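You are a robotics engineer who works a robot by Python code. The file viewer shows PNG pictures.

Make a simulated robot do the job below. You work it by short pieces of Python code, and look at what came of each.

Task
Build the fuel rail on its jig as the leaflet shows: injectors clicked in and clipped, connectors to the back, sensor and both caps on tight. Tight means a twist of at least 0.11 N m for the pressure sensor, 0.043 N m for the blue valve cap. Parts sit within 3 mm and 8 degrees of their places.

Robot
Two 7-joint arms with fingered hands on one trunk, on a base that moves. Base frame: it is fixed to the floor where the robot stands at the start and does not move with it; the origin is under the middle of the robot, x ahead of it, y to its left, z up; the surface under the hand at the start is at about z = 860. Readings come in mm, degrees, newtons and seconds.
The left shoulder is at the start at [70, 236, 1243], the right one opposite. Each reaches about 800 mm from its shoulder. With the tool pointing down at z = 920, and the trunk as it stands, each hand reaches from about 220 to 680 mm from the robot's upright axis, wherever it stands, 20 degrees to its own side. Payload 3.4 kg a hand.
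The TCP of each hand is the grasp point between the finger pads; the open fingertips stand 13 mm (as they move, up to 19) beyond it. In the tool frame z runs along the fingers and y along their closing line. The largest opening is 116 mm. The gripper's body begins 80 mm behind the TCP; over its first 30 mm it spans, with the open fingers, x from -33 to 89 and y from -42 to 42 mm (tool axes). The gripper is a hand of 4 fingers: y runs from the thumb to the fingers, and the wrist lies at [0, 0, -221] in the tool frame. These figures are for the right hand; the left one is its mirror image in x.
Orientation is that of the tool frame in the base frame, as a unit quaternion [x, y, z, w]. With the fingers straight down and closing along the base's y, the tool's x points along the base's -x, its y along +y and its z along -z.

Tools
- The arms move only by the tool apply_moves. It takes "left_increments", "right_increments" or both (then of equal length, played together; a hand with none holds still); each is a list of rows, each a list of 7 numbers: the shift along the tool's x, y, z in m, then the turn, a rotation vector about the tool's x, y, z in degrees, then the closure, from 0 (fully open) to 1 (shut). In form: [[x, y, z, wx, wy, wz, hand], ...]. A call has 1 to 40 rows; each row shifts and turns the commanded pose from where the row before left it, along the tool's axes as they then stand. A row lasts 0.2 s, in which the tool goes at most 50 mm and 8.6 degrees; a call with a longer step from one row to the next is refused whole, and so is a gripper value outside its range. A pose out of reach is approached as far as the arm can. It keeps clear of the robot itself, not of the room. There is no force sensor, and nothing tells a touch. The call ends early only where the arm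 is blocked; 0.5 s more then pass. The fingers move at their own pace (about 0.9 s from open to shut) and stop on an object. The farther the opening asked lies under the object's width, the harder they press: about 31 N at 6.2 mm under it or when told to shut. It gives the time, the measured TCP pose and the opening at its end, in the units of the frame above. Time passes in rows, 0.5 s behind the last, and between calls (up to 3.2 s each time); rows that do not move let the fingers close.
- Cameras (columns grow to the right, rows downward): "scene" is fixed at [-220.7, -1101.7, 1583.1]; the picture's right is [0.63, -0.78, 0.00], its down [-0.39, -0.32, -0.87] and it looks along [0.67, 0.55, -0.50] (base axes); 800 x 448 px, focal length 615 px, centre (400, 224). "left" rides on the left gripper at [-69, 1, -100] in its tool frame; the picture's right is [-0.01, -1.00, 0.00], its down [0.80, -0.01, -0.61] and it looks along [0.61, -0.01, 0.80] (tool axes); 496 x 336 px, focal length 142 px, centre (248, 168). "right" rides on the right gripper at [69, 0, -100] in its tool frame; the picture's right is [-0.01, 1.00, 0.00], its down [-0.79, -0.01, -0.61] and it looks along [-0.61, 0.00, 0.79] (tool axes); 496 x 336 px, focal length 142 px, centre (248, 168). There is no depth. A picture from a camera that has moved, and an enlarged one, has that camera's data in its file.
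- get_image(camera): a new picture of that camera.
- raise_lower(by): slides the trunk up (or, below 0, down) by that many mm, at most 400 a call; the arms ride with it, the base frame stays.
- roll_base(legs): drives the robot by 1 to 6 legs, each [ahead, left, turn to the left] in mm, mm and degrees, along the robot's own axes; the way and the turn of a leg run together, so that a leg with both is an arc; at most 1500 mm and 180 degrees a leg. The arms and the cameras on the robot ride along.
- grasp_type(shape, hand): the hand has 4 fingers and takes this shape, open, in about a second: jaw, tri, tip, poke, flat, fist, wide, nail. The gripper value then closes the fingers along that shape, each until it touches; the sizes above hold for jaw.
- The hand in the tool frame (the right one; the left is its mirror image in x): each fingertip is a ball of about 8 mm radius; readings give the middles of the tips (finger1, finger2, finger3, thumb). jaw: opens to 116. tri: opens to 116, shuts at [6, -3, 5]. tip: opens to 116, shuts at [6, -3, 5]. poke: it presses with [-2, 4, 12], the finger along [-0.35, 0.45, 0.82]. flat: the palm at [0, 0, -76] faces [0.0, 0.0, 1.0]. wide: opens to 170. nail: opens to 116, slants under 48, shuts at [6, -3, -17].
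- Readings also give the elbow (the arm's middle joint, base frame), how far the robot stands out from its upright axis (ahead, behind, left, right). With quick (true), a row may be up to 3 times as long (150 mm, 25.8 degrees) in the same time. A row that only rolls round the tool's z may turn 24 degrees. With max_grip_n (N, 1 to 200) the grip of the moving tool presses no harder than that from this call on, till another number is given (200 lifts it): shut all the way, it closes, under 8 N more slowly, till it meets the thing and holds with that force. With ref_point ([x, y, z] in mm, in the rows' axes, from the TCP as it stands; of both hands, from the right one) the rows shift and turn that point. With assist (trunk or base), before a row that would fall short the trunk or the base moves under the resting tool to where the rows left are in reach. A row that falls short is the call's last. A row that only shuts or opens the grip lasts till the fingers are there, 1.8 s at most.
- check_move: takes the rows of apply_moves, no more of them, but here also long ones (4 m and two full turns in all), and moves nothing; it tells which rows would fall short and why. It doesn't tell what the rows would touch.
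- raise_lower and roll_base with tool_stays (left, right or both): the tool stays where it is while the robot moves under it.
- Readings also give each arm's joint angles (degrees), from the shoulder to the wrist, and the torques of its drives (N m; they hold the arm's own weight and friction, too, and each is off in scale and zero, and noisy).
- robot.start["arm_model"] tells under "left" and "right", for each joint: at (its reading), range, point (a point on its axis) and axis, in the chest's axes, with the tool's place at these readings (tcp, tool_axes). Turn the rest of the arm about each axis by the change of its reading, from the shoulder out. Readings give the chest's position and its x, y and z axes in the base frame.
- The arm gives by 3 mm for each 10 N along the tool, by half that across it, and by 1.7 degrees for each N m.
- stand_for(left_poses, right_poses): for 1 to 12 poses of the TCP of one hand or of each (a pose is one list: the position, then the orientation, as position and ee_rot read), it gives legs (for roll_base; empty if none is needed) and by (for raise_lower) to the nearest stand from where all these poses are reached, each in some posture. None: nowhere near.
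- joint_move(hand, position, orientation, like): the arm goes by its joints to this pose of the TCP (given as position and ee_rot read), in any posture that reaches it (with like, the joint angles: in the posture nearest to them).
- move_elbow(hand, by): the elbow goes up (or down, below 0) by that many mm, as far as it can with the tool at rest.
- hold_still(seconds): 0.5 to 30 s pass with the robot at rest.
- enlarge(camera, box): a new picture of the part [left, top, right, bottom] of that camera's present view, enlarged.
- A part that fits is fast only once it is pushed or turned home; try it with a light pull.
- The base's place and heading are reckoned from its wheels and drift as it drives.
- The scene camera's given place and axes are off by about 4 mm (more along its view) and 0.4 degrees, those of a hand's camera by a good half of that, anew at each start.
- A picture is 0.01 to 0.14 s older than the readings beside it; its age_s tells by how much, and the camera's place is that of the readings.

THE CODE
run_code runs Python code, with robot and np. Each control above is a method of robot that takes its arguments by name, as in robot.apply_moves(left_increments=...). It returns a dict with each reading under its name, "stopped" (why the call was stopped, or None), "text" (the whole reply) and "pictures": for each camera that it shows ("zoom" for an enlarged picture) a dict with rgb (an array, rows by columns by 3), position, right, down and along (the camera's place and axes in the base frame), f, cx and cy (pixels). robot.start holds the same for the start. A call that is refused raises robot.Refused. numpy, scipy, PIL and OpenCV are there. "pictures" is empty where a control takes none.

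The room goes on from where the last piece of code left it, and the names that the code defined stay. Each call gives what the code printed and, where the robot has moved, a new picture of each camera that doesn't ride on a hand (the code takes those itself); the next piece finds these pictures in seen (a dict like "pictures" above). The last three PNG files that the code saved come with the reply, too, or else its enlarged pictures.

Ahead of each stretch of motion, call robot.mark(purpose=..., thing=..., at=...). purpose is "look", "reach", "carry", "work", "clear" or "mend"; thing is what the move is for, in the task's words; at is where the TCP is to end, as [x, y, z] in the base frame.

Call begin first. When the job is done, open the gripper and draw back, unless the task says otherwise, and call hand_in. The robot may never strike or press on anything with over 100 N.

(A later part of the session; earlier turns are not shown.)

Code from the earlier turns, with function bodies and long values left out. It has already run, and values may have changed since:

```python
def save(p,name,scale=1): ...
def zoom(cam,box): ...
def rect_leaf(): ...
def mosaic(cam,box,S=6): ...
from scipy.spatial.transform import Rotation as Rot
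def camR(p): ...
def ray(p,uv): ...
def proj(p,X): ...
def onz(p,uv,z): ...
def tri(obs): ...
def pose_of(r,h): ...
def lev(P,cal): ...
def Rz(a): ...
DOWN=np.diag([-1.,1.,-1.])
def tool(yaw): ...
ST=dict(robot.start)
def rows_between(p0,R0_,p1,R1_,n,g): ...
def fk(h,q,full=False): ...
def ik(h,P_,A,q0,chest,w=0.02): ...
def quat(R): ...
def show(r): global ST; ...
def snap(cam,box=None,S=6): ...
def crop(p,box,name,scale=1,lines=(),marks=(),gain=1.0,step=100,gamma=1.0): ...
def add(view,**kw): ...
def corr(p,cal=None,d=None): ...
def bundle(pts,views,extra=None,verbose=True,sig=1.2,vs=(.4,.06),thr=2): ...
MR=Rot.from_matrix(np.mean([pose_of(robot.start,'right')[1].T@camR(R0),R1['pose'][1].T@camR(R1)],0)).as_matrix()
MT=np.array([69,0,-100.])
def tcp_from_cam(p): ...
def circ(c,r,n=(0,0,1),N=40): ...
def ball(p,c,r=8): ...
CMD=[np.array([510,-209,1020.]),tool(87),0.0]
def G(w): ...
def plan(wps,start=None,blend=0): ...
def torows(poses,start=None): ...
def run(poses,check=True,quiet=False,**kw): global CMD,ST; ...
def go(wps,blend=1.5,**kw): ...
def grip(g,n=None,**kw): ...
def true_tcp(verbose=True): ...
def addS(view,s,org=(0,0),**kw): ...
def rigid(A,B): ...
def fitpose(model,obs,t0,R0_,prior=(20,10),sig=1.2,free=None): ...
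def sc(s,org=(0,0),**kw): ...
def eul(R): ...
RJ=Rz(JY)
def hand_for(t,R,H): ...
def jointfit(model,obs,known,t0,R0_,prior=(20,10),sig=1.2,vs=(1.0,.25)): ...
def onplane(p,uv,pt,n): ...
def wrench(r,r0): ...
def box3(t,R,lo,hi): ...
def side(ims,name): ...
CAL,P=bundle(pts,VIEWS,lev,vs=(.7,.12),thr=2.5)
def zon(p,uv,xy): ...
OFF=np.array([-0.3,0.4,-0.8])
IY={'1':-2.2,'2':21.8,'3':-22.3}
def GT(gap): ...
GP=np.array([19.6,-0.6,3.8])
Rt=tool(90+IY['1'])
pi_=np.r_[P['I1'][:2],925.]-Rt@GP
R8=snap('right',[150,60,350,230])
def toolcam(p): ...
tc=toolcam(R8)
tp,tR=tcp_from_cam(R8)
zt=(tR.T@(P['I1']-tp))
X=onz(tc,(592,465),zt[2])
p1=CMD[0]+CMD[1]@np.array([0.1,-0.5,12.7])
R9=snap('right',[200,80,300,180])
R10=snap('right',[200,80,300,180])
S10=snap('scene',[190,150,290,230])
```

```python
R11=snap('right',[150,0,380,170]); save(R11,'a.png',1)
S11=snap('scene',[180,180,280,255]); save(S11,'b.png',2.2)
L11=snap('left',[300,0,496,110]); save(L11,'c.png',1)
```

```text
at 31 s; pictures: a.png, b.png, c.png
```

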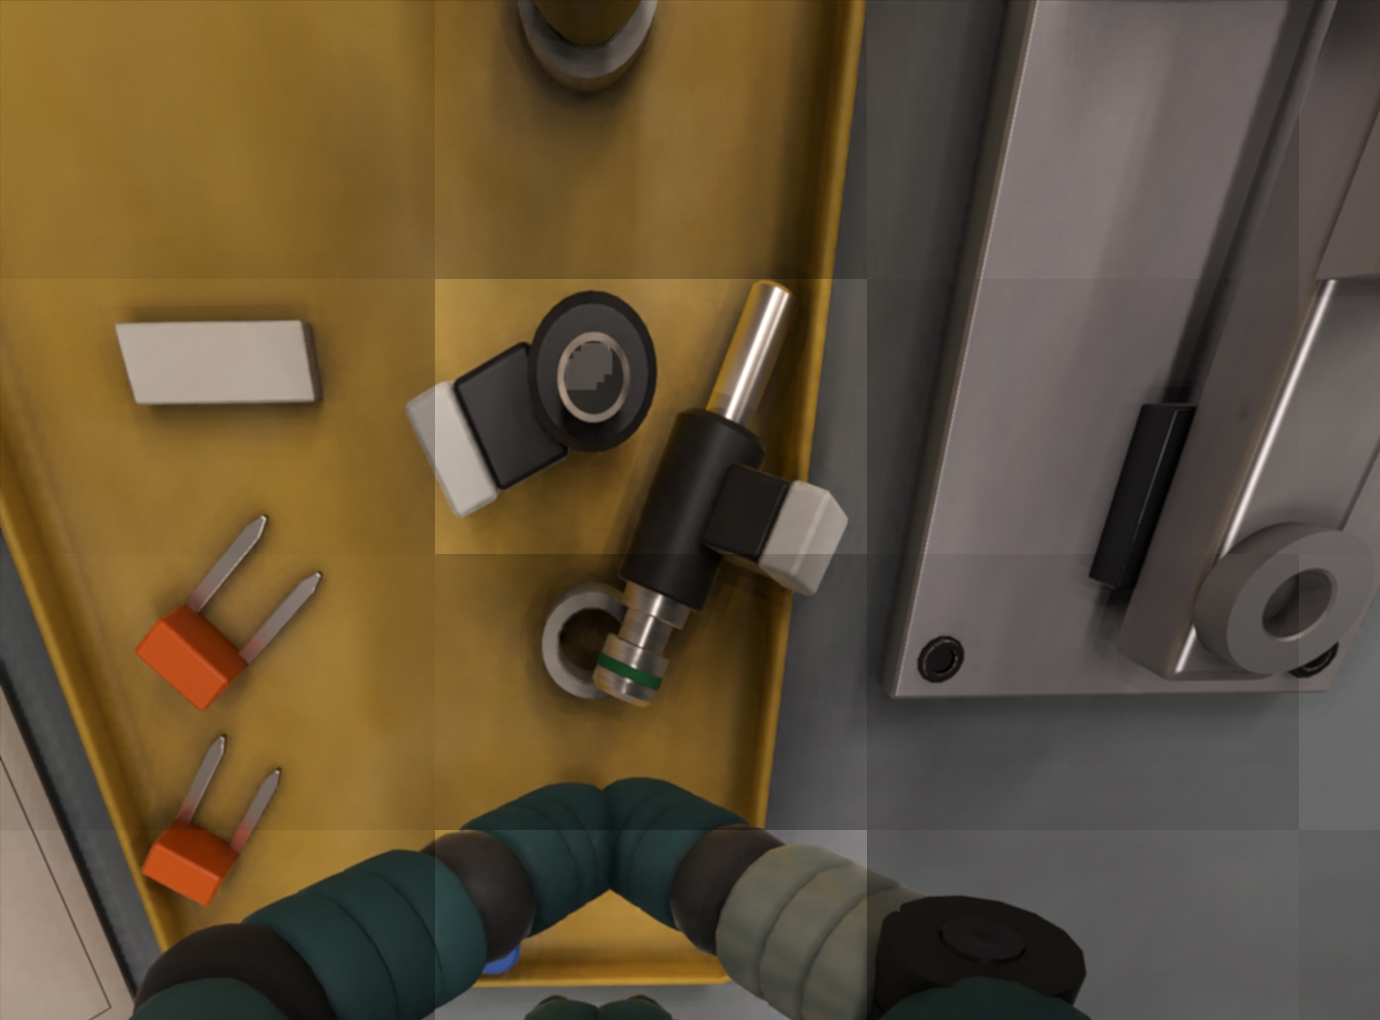

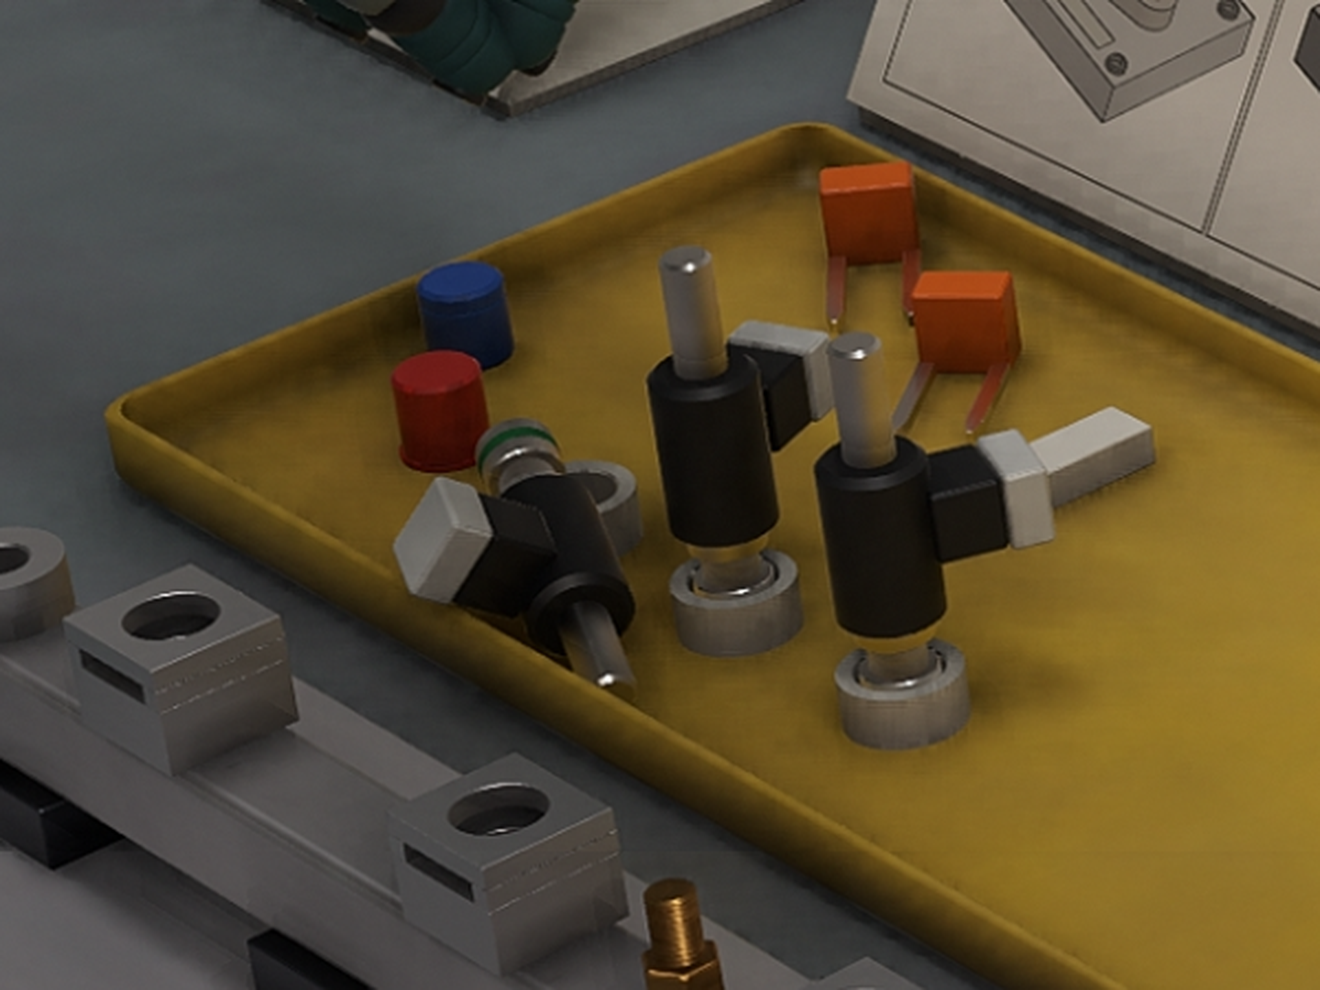

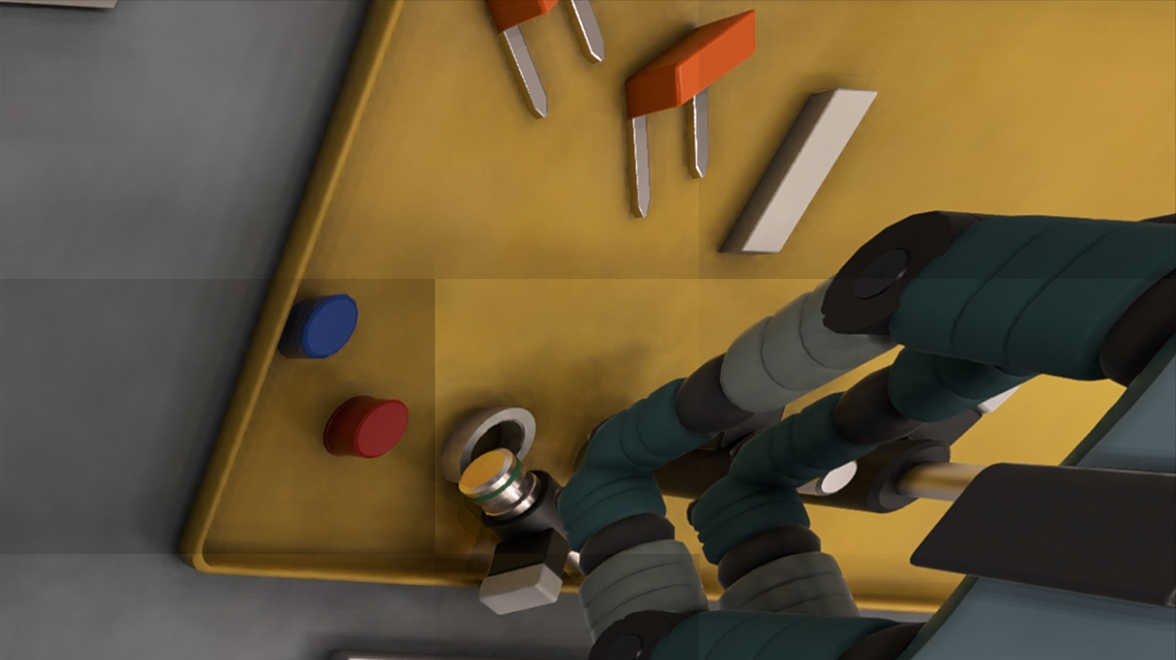

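```python
def cyl(p,t,R,r,z0,z1):
    a,b=t+R[:,2]*z0,t+R[:,2]*z1; o=(corr(p) if 'name' in p else p)['position']; n=np.cross(R[:,2],a-o); n/=np.linalg.norm(n)
    return [circ(a,r,R[:,2]),circ(b,r,R[:,2]),[a+r*n,b+r*n],[a-r*n,b-r*n]]
def inj(p,t,R):
    return cyl(p,t,R,4.3,-22,-.7)+cyl(p,t,R,9.2,-51.7,-23.2)+cyl(p,t,R,6.9,-73,-63)+box3(t,R,(19.7,-8.2,-44),(27,8.2,-27.2))
INJ=dict(top=(0,0,0),bt=(0,0,-22.2),bot=(0,0,-73.5),ip=(19.7,8.1,-27.3),im=(19.7,-8.1,-27.3),op=(26.9,8.1,-27.3),om=(26.9,-8.1,-27.3),opb=(26.9,8.1,-43.8),omb=(26.9,-8.1,-43.8),ipb=(19.7,8.1,-43.8),imb=(19.7,-8.1,-43.8))
tc=toolcam(R9); Ri=tool(87.8).T@Rz(-2.2)
a=crop(tc,[60,120,480,520],None,2,lines=inj(tc,np.array([19.1,-.36,-8.3]),Ri)+[(ball(R9,[0,0,0]),(0,0,0))][:0],gamma=.7)
b=crop(R9,[60,120,480,520],None,2,gamma=.6)
side([a,b],'a.png')
```

```text
at 31 s; pictures: a.png
```

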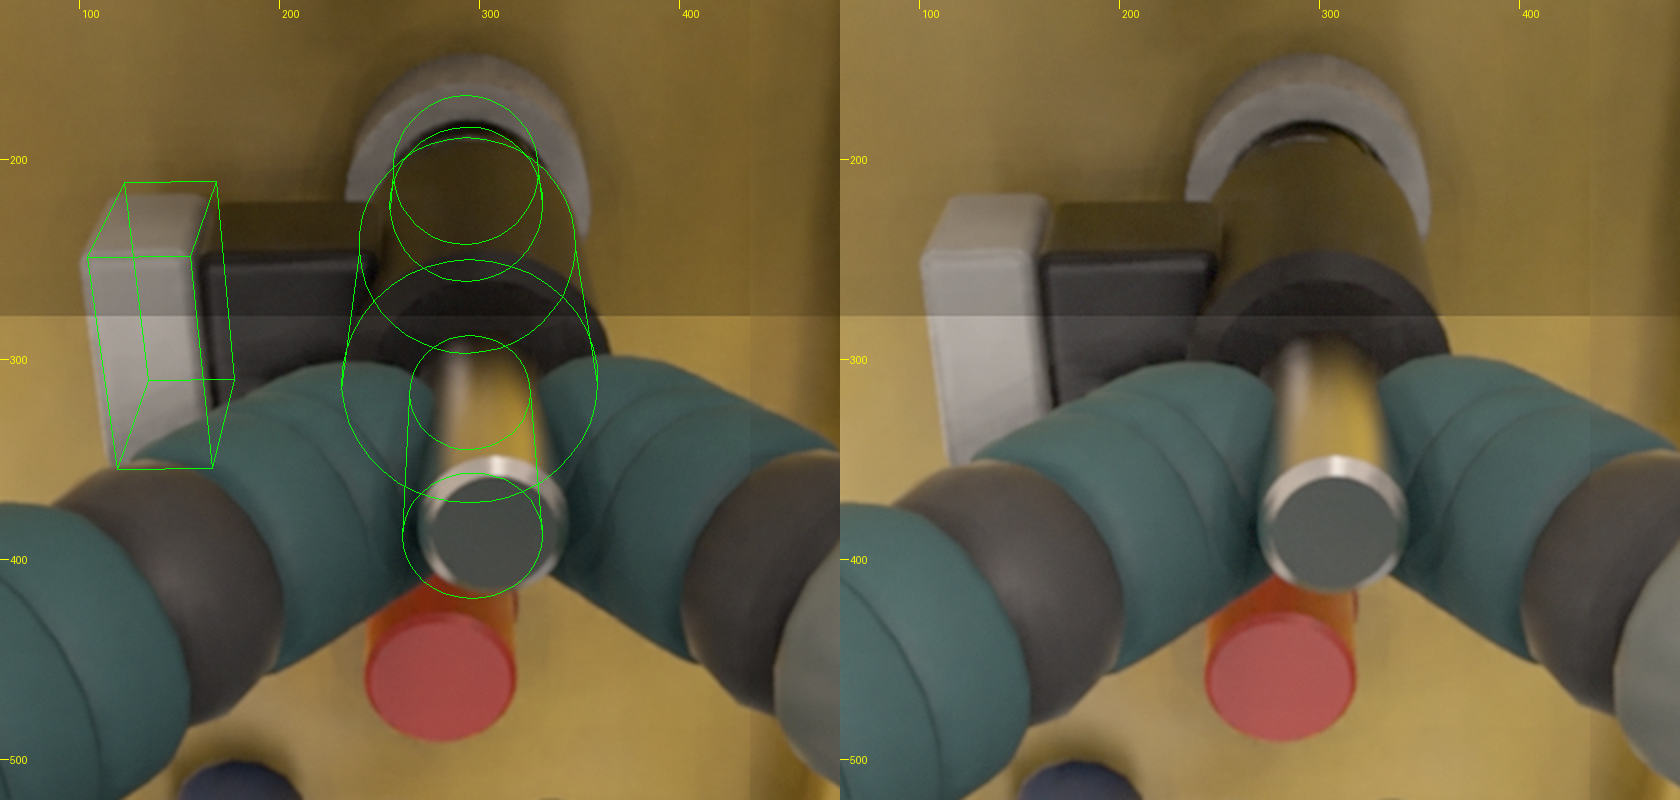

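```python
robot.mark(purpose='reach',thing='second injector',at=[527,-17,908])
r=robot.grasp_type(shape='jaw',hand='right'); CMD[2]=0.
GP=np.array([19.,0,4.5])
def inj_grasp(i,rad=11.5,dz=-35):
    Ri=Rz(IY[i]); Rt=tool(IY[i]); return P['I'+i]+Ri@np.array([rad,0,dz])-Rt@GP,Rt
pi_,Rt=inj_grasp('2'); print(pi_)
go([(pi_+[0,0,62]-OFF,Rt,G(30),25,8),(pi_+[0,0,14]-OFF,Rt,G(28),14)],blend=1.5); true_tcp()
R12=snap('right',[170,30,330,190]); 
crop(R12,[0,0,960,960],'a.png',1.2,lines=inj(R12,P['I2'],Rz(IY['2'])),gamma=.7)
S12=snap('scene',[190,150,290,240]); save(S12,'b.png',2)
```

```text
[527.8  -17.33 907.41]
stopped None; time 35.5; right_position [528.0, -17.0, 922.8]; right_grip_width 28.7; right_joint angles [85.7, 35.0, -101.3, 88.1, -93.1, 76.1, 121.9]; right_joint torques [12.07, -0.11, 3.97, 0.34, -0.1, -0.1, -0.09]; right_fingertips [[19.0, 22.3, 4.1], [-19.2, 21.5, 3.8], [-19.6, -21.9, 3.2], [18.7, -22.3, 4.2]]; yaw/tilt [22.01  0.27  0.18]
tcp [527.78 -18.49 921.98] minus cmd [-0.31 -0.77 -0.23] rot err [0.14 0.16 0.21]
at 35 s; pictures: scene, a.png, b.png
```

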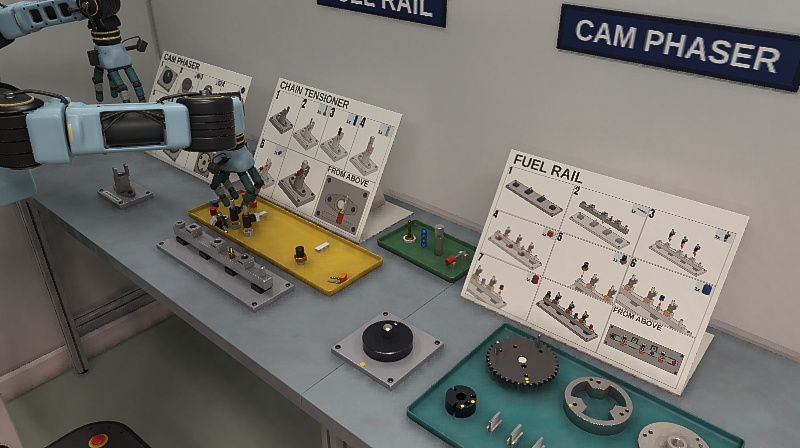

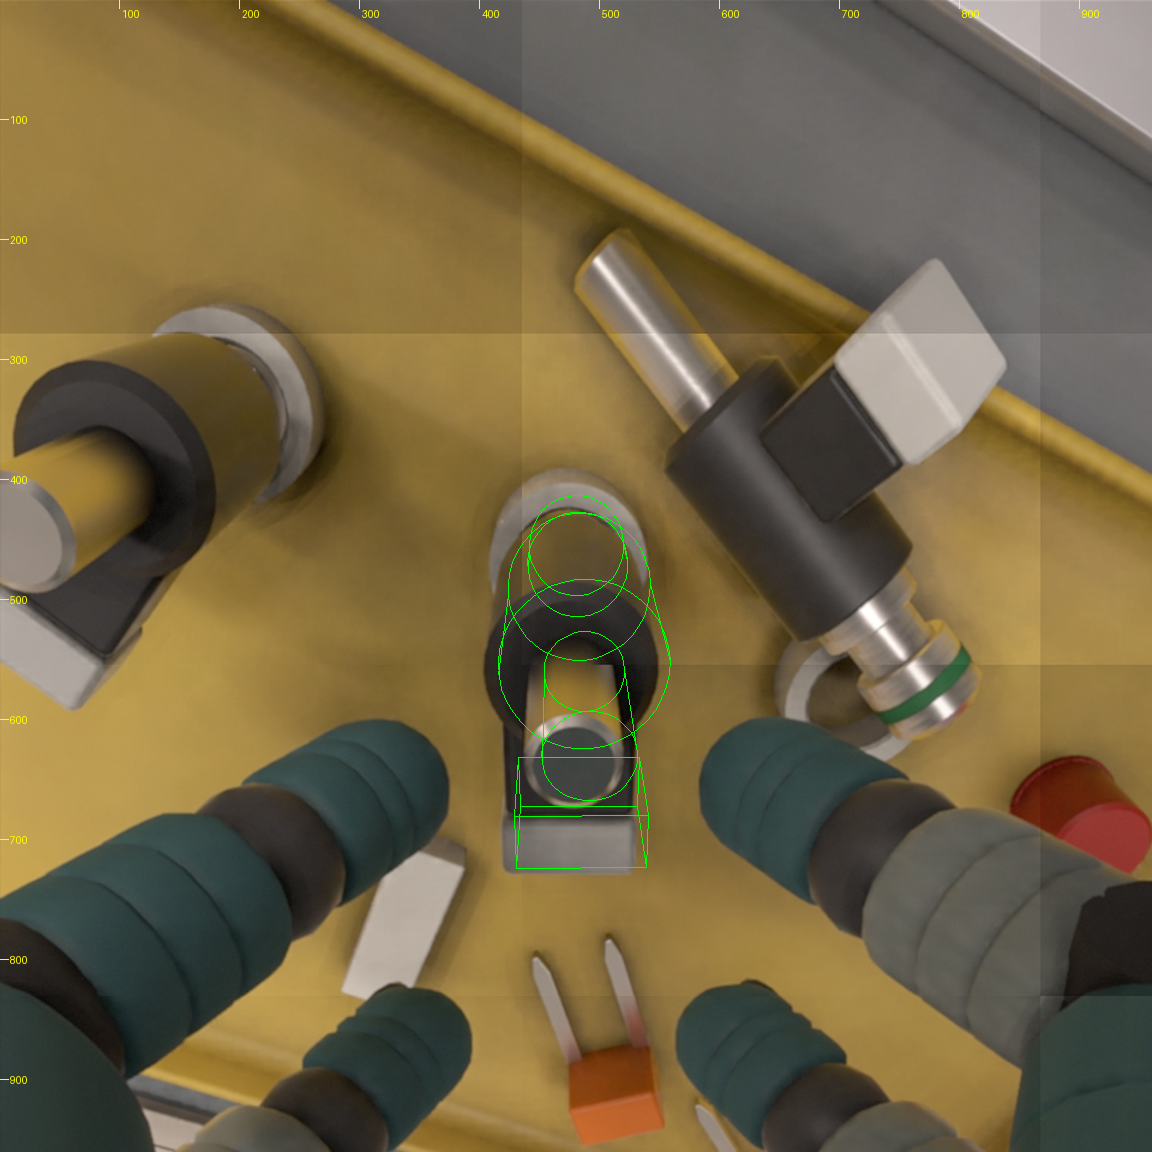

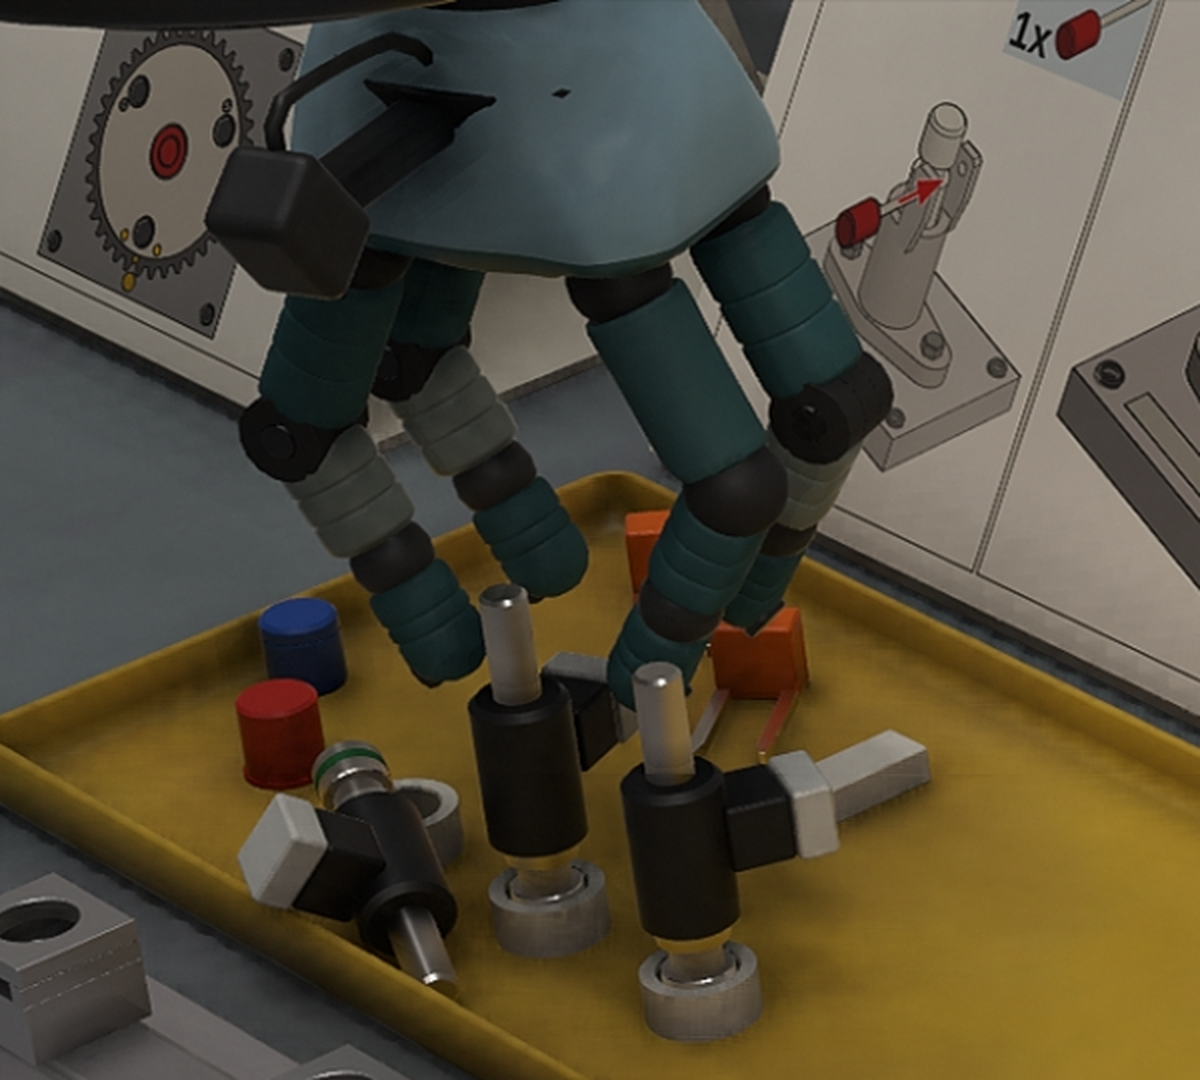

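```python
p1=CMD[0]+CMD[1]@np.array([-0.3,-0.5,14.5])
go([(p1,None,G(24),7)],blend=1)
r=grip(1.0,n=10)
R13=snap('right',[190,70,310,190]); 
S13=snap('scene',[200,180,260,240]); side([crop(R13,[0,0,720,720],None,1.2,gamma=.7),crop(S13,[0,0,360,360],None,2.4,gamma=.7)],'a.png')
```

```text
stopped None; time 36.6; right_position [528.9, -17.8, 908.4]; right_grip_width 23.8; right_joint angles [84.2, 34.4, -101.8, 87.0, -94.0, 74.6, 121.7]; right_joint torques [12.14, -0.07, 3.97, 0.82, -0.13, -0.12, -0.05]; right_fingertips [[19.1, 19.4, 4.4], [-18.5, 20.5, 4.4], [-18.7, -19.5, 4.5], [19.5, -20.9, 5.1]]; yaw/tilt [22.01  0.16  0.2 ]
stopped None; time 37.9; right_position [528.9, -17.6, 908.4]; right_grip_width 7.9; right_joint angles [84.2, 34.4, -101.8, 87.1, -94.0, 74.6, 121.7]; right_joint torques [12.39, 0.06, 4.1, 0.63, -0.03, -0.04, -0.08]; right_fingertips [[18.0, 17.2, 5.1], [-19.0, 6.7, 5.4], [-18.3, -7.2, 5.2], [18.8, -14.4, 5.0]]; yaw/tilt [22.01  0.16  0.2 ]
at 38 s; pictures: scene, a.png
```

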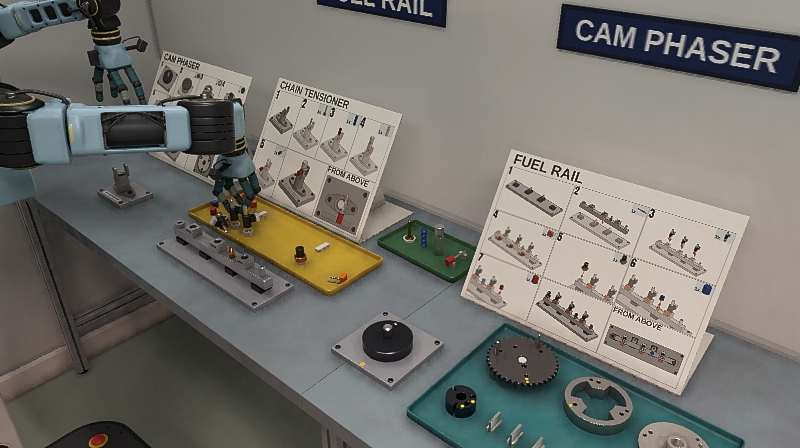

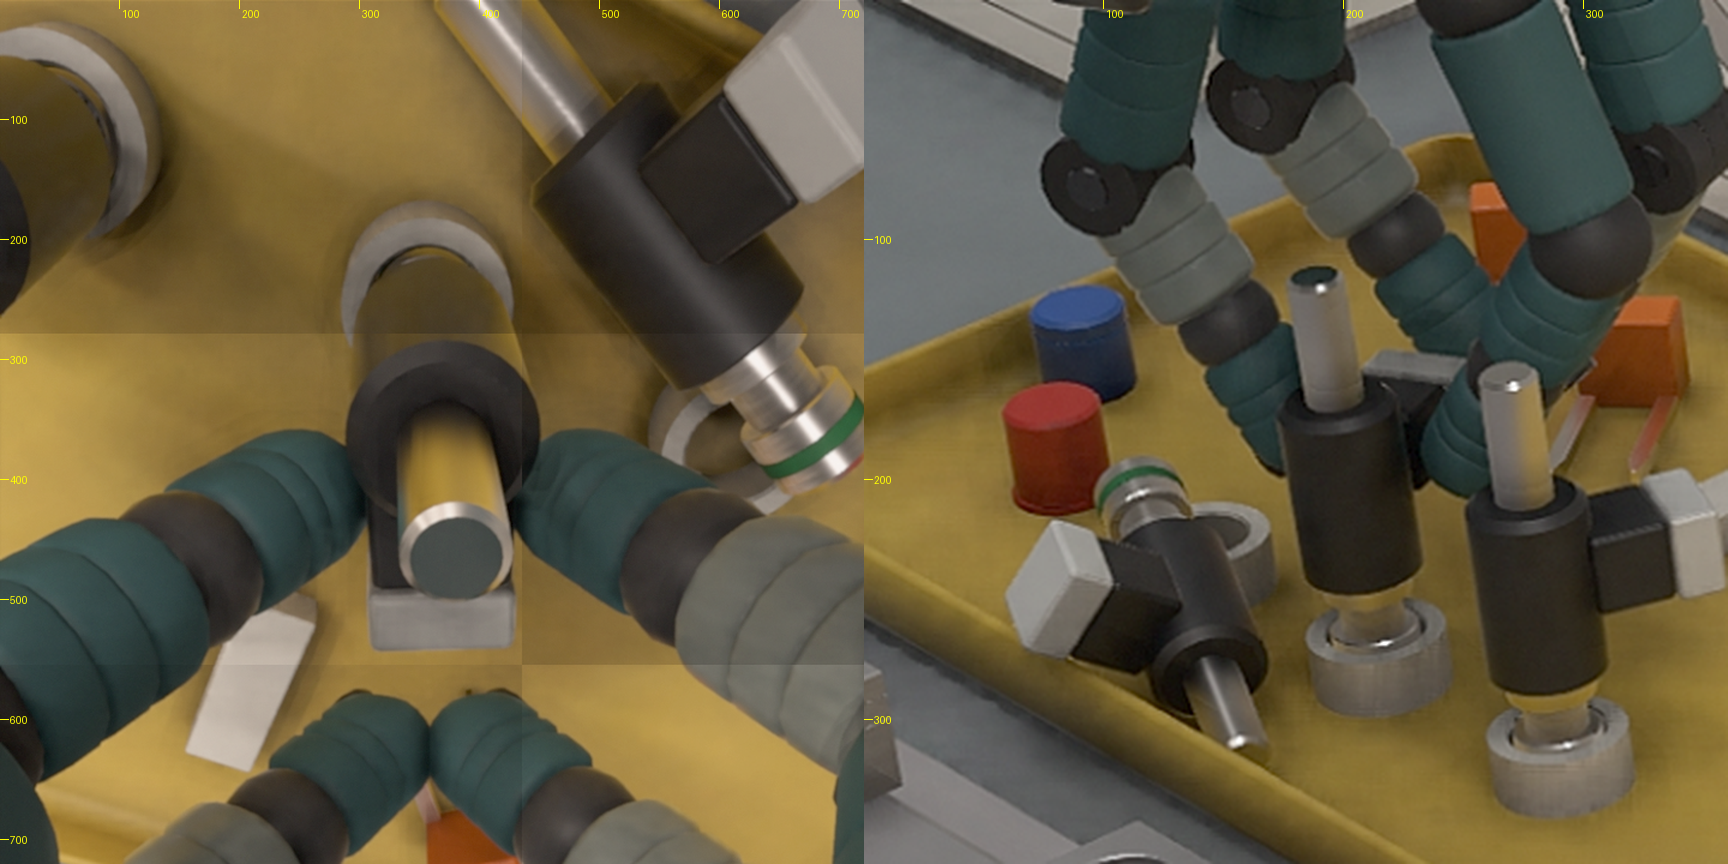

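```python
robot.mark(purpose='carry',thing='second injector',at=[412,-48,950])
go([(p1+[0,0,12],None,None,6),(p1+[0,0,22],None,None,10)],blend=1)
R14=snap('right',[190,70,310,190]); 
S14=snap('scene',[200,175,260,235]); side([crop(R14,[0,0,720,720],None,1.2,gamma=.7),crop(S14,[0,0,360,360],None,2.4,gamma=.7)],'a.png')
```

```text
stopped None; time 39.3; right_position [528.5, -18.5, 929.7]; right_grip_width 7.5; right_joint angles [86.2, 35.3, -100.7, 88.7, -92.8, 76.9, 122.0]; right_joint torques [13.09, 0.21, 4.39, 0.68, 0.04, 0.06, -0.09]; right_fingertips [[18.9, 14.9, 3.7], [-18.7, 5.1, 4.9], [-18.7, -5.0, 4.9], [18.6, -12.1, 4.0]]; yaw/tilt [22.01  0.02  0.11]
at 39 s; pictures: scene, a.png
```

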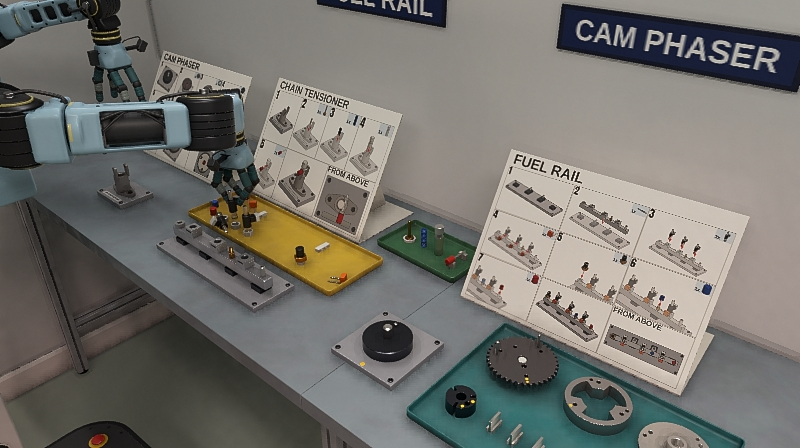

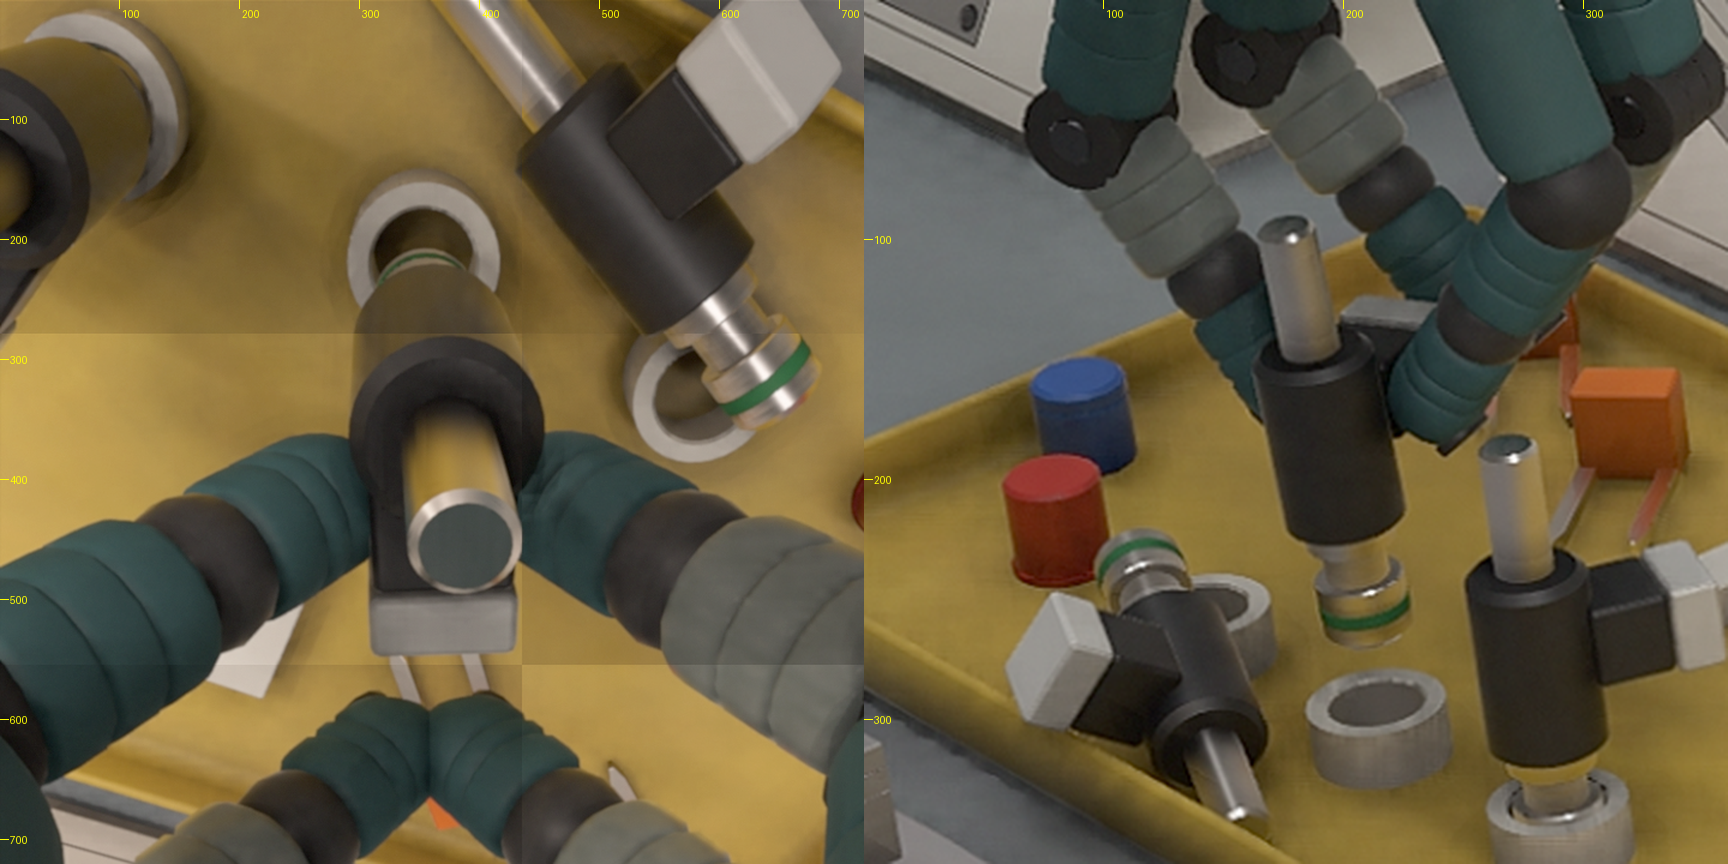

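```python
def nominal(p):
    """use the commanded pose, which is steadier than the readings, as the hand camera's place"""
    tp,tR=tcp_from_cam(p); t=.65*(CMD[0]+OFF)+.35*tp; R=Rot.from_matrix([CMD[1],tR]).mean([.4,.6]).as_matrix()
    p['position']=t+R@MT; p['right'],p['down'],p['along']=(R@MR).T; return p
def held(p,t,R):
    """pose of a thing in the tool frame, from the (adjusted) hand view p"""
    tp,tR=tcp_from_cam(p); d=p.get('d')
    if d is not None:
        Q=Rot.from_rotvec(np.radians(d[3:])).as_matrix(); c=corr(p)['position']; c0=c-d[:3]
        tp=c+Q@(tp-c0); tR=Q@tR
    return (tR.T@(t-tp),tR.T@R),(tp,tR)
INJ.update(oring=(0,0,-68.3))
nominal(R14)
t0=CMD[0]+CMD[1]@np.array([30.5,0,-30.5])
ti,Ri=jointfit(INJ,[(R14,sc(1.2,top=(465,545),bt=(447,437),om=(370,655),op=(517,653),im=(371,593),ip=(515,592))),(S14,sc(2.4,(-864/2.4,0),top=(1286,229),bt=(1315,350),bot=(1367,625)))],[],t0,Rz(22),vs=(.6,.15))
H,_=held(R14,ti,Ri); print(ti,eul(Ri),H[0],eul(DOWN@H[1]))
CUP={1:np.array([381.8,-46.9,926.2]),2:np.array([378.5,-137.5,926.2]),3:np.array([375.2,-228.1,926.2])}
def over_cup(n,gap): return CUP[n]+[0,0,73.5+gap]
pt,Rt=hand_for(over_cup(1,4),RJ,H); print(pt,eul(Rt@DOWN.T))
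robot.mark(purpose='carry',thing='second injector',at=list(pt-[0,0,26]))
go([(CMD[0]+[-5,0,45],None,None,20),(pt+[25,5,16]-OFF,Rt,None,25,5),(pt+[0,0,12]-OFF,Rt,None,15),(pt-OFF,Rt,None,8)],blend=2)
R15=nominal(snap('right',[170,0,330,190])); 
S15=snap('scene',[170,170,230,250]); side([crop(R15,[150,200,810,1000],None,1.3,gamma=.7),crop(S15,[0,0,360,480],None,2.4,gamma=.7)],'a.png')
```

```text
fit rms px 1.61 {'im': [-1.6, 3.3], 'ip': [2.6, 1.7]}
 cam delta [-0.4   0.08 -0.4   0.04  0.05  0.01]
[497.55 -27.13 960.7 ] [21.78 -2.47 -0.58] [ 31.77   2.19 -32.1 ] [-0.17 -2.13 -1.65]
[412.3  -49.19 970.39] [-1.99  2.07  1.72]
stopped None; time 42.3; right_position [412.2, -49.7, 972.2]; right_grip_width 7.5; right_joint angles [90.7, 56.1, -100.4, 121.1, -92.2, 80.7, 156.8]; right_joint torques [9.2, -0.55, 3.81, 0.39, -0.04, -0.13, -0.04]; right_fingertips [[18.9, 14.9, 3.7], [-18.7, 5.1, 4.9], [-18.7, -5.0, 4.9], [18.6, -12.1, 4.0]]; yaw/tilt [-1.86  2.03  1.75]
at 42 s; pictures: scene, a.png
```

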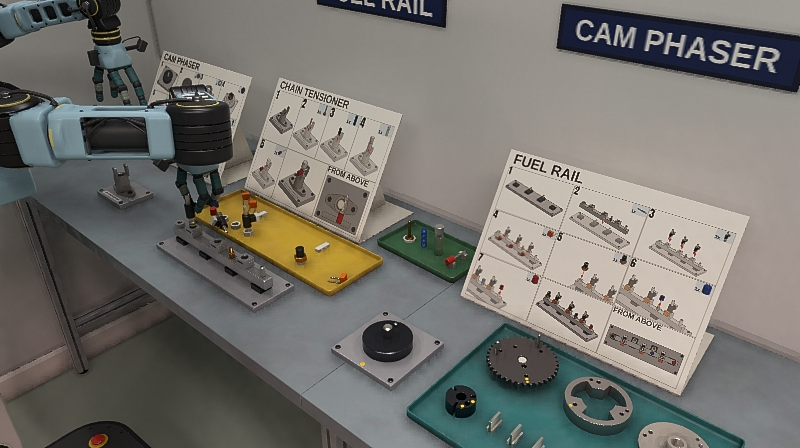

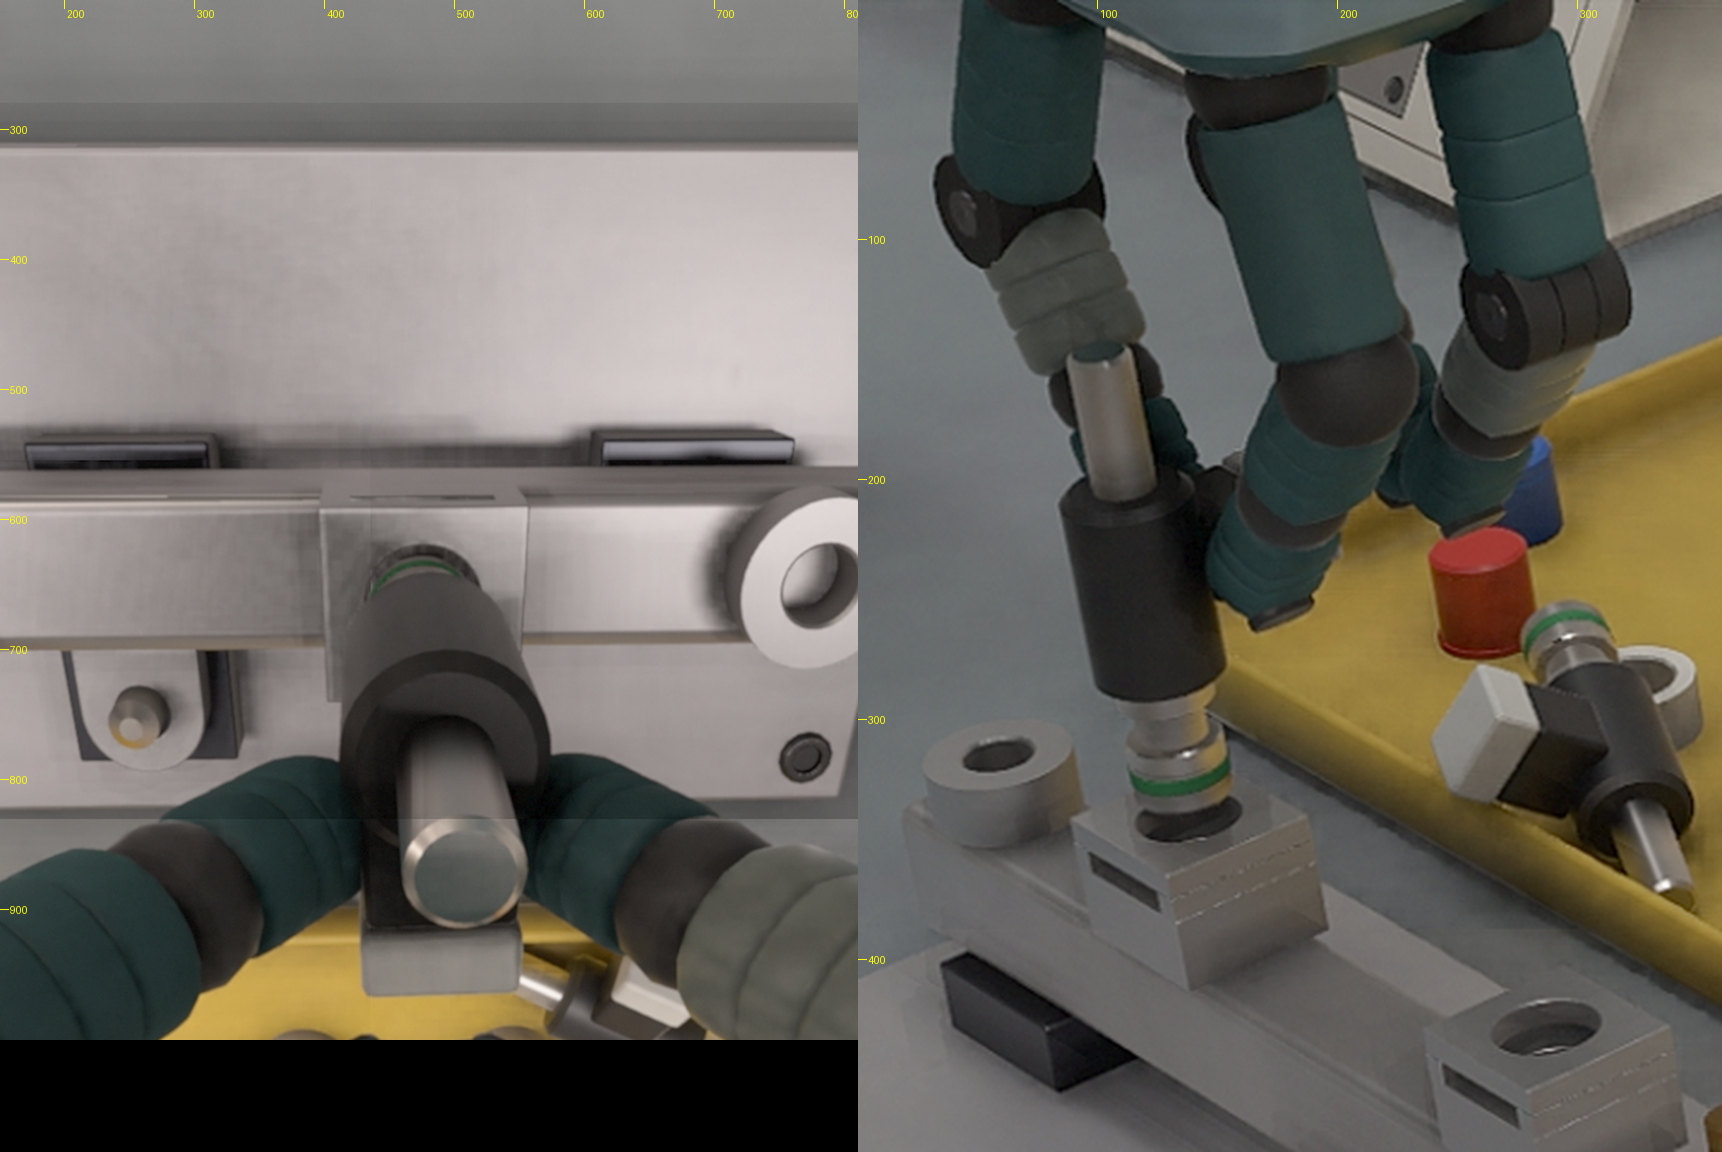

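```python
ti,Ri=jointfit(INJ,[(R15,sc(1.3,(150,200),top=(464,873),bt=(446,752),om=(364,995),op=(521,993))),(S15,sc(2.4,(-858/2.4,0),top=(1099,352),bt=(1126,496),bot=(1183,790)))],
 [(R15,sc(1.3,(150,200),pinA=(134,729),s_pp=(805,757),Jc1mm=(320,509),Jc1mp=(528,505),Jboss=(820,585)))],over_cup(1,4),RJ,vs=(.8,.2))
print(ti-over_cup(1,4),eul(Ri),'stem',ti+Ri@INJ['bot']-CUP[1])
side([crop(R15,[370,560,590,760],None,4,gamma=.7,lines=inj(R15,ti,Ri)+[(circ(CUP[1],7.5),(255,0,0))]),crop(S15,[70,250,200,400],None,6,gamma=.7,lines=inj(S15,ti,Ri)+[(circ(CUP[1],7.5),(255,0,0))])],'a.png')
T_free=ST['right_joint torques']
```

```text
fit rms px 2.08 {'bt': [-1.1, -3.5], 'Jc1mp': [2.2, -2.9]}
 cam delta [-0.82 -0.68  1.32  0.09  0.15 -0.09]
[-0.69 -0.26 -0.01] [-1.93 -0.55  0.32] stem [0.01 0.15 3.99]
at 42 s; pictures: a.png
```

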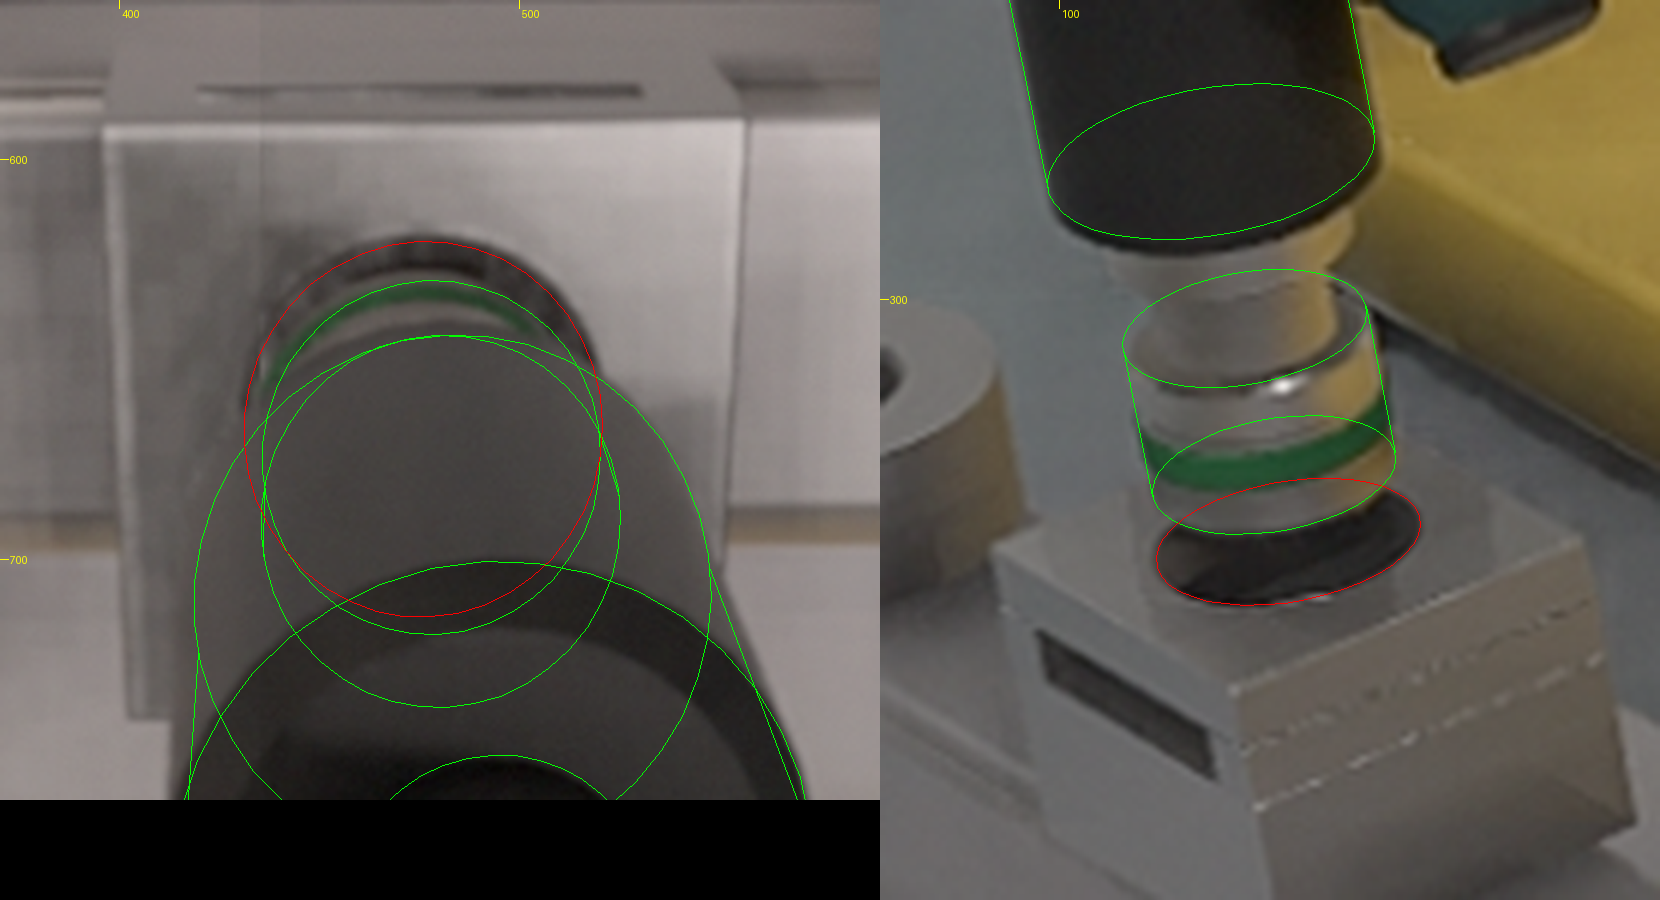

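```python
p0=CMD[0].copy()
go([(p0+[0.2,0,-8],None,None,4),(p0+[0.3,0,-25],None,None,4)],blend=1)
print(wrench(ST,T_free))
S16=snap('scene',[170,185,230,255]); R16=snap('right',[190,70,310,190])
side([crop(R16,[100,100,620,620],None,1.5,gamma=.7),crop(S16,[40,40,260,340],None,3.5,gamma=.6,lines=inj(S16,CUP[1]+[0,0,52.8],RJ))],'a.png')
```

```text
stopped None; time 44.4; right_position [412.3, -49.6, 948.1]; right_grip_width 6.9; right_joint angles [87.9, 55.2, -101.8, 119.7, -95.2, 78.2, 156.6]; right_joint torques [8.31, -0.28, 2.83, 0.35, -0.21, -0.09, -0.08]; right_fingertips [[19.5, 14.3, 3.8], [-18.7, 5.1, 4.9], [-18.7, -5.0, 4.9], [18.6, -12.1, 4.0]]; yaw/tilt [-1.75  2.15  1.75]
[ 0.04 -0.55 -3.21  0.04 -0.1   0.04]
at 44 s; pictures: scene, a.png
```

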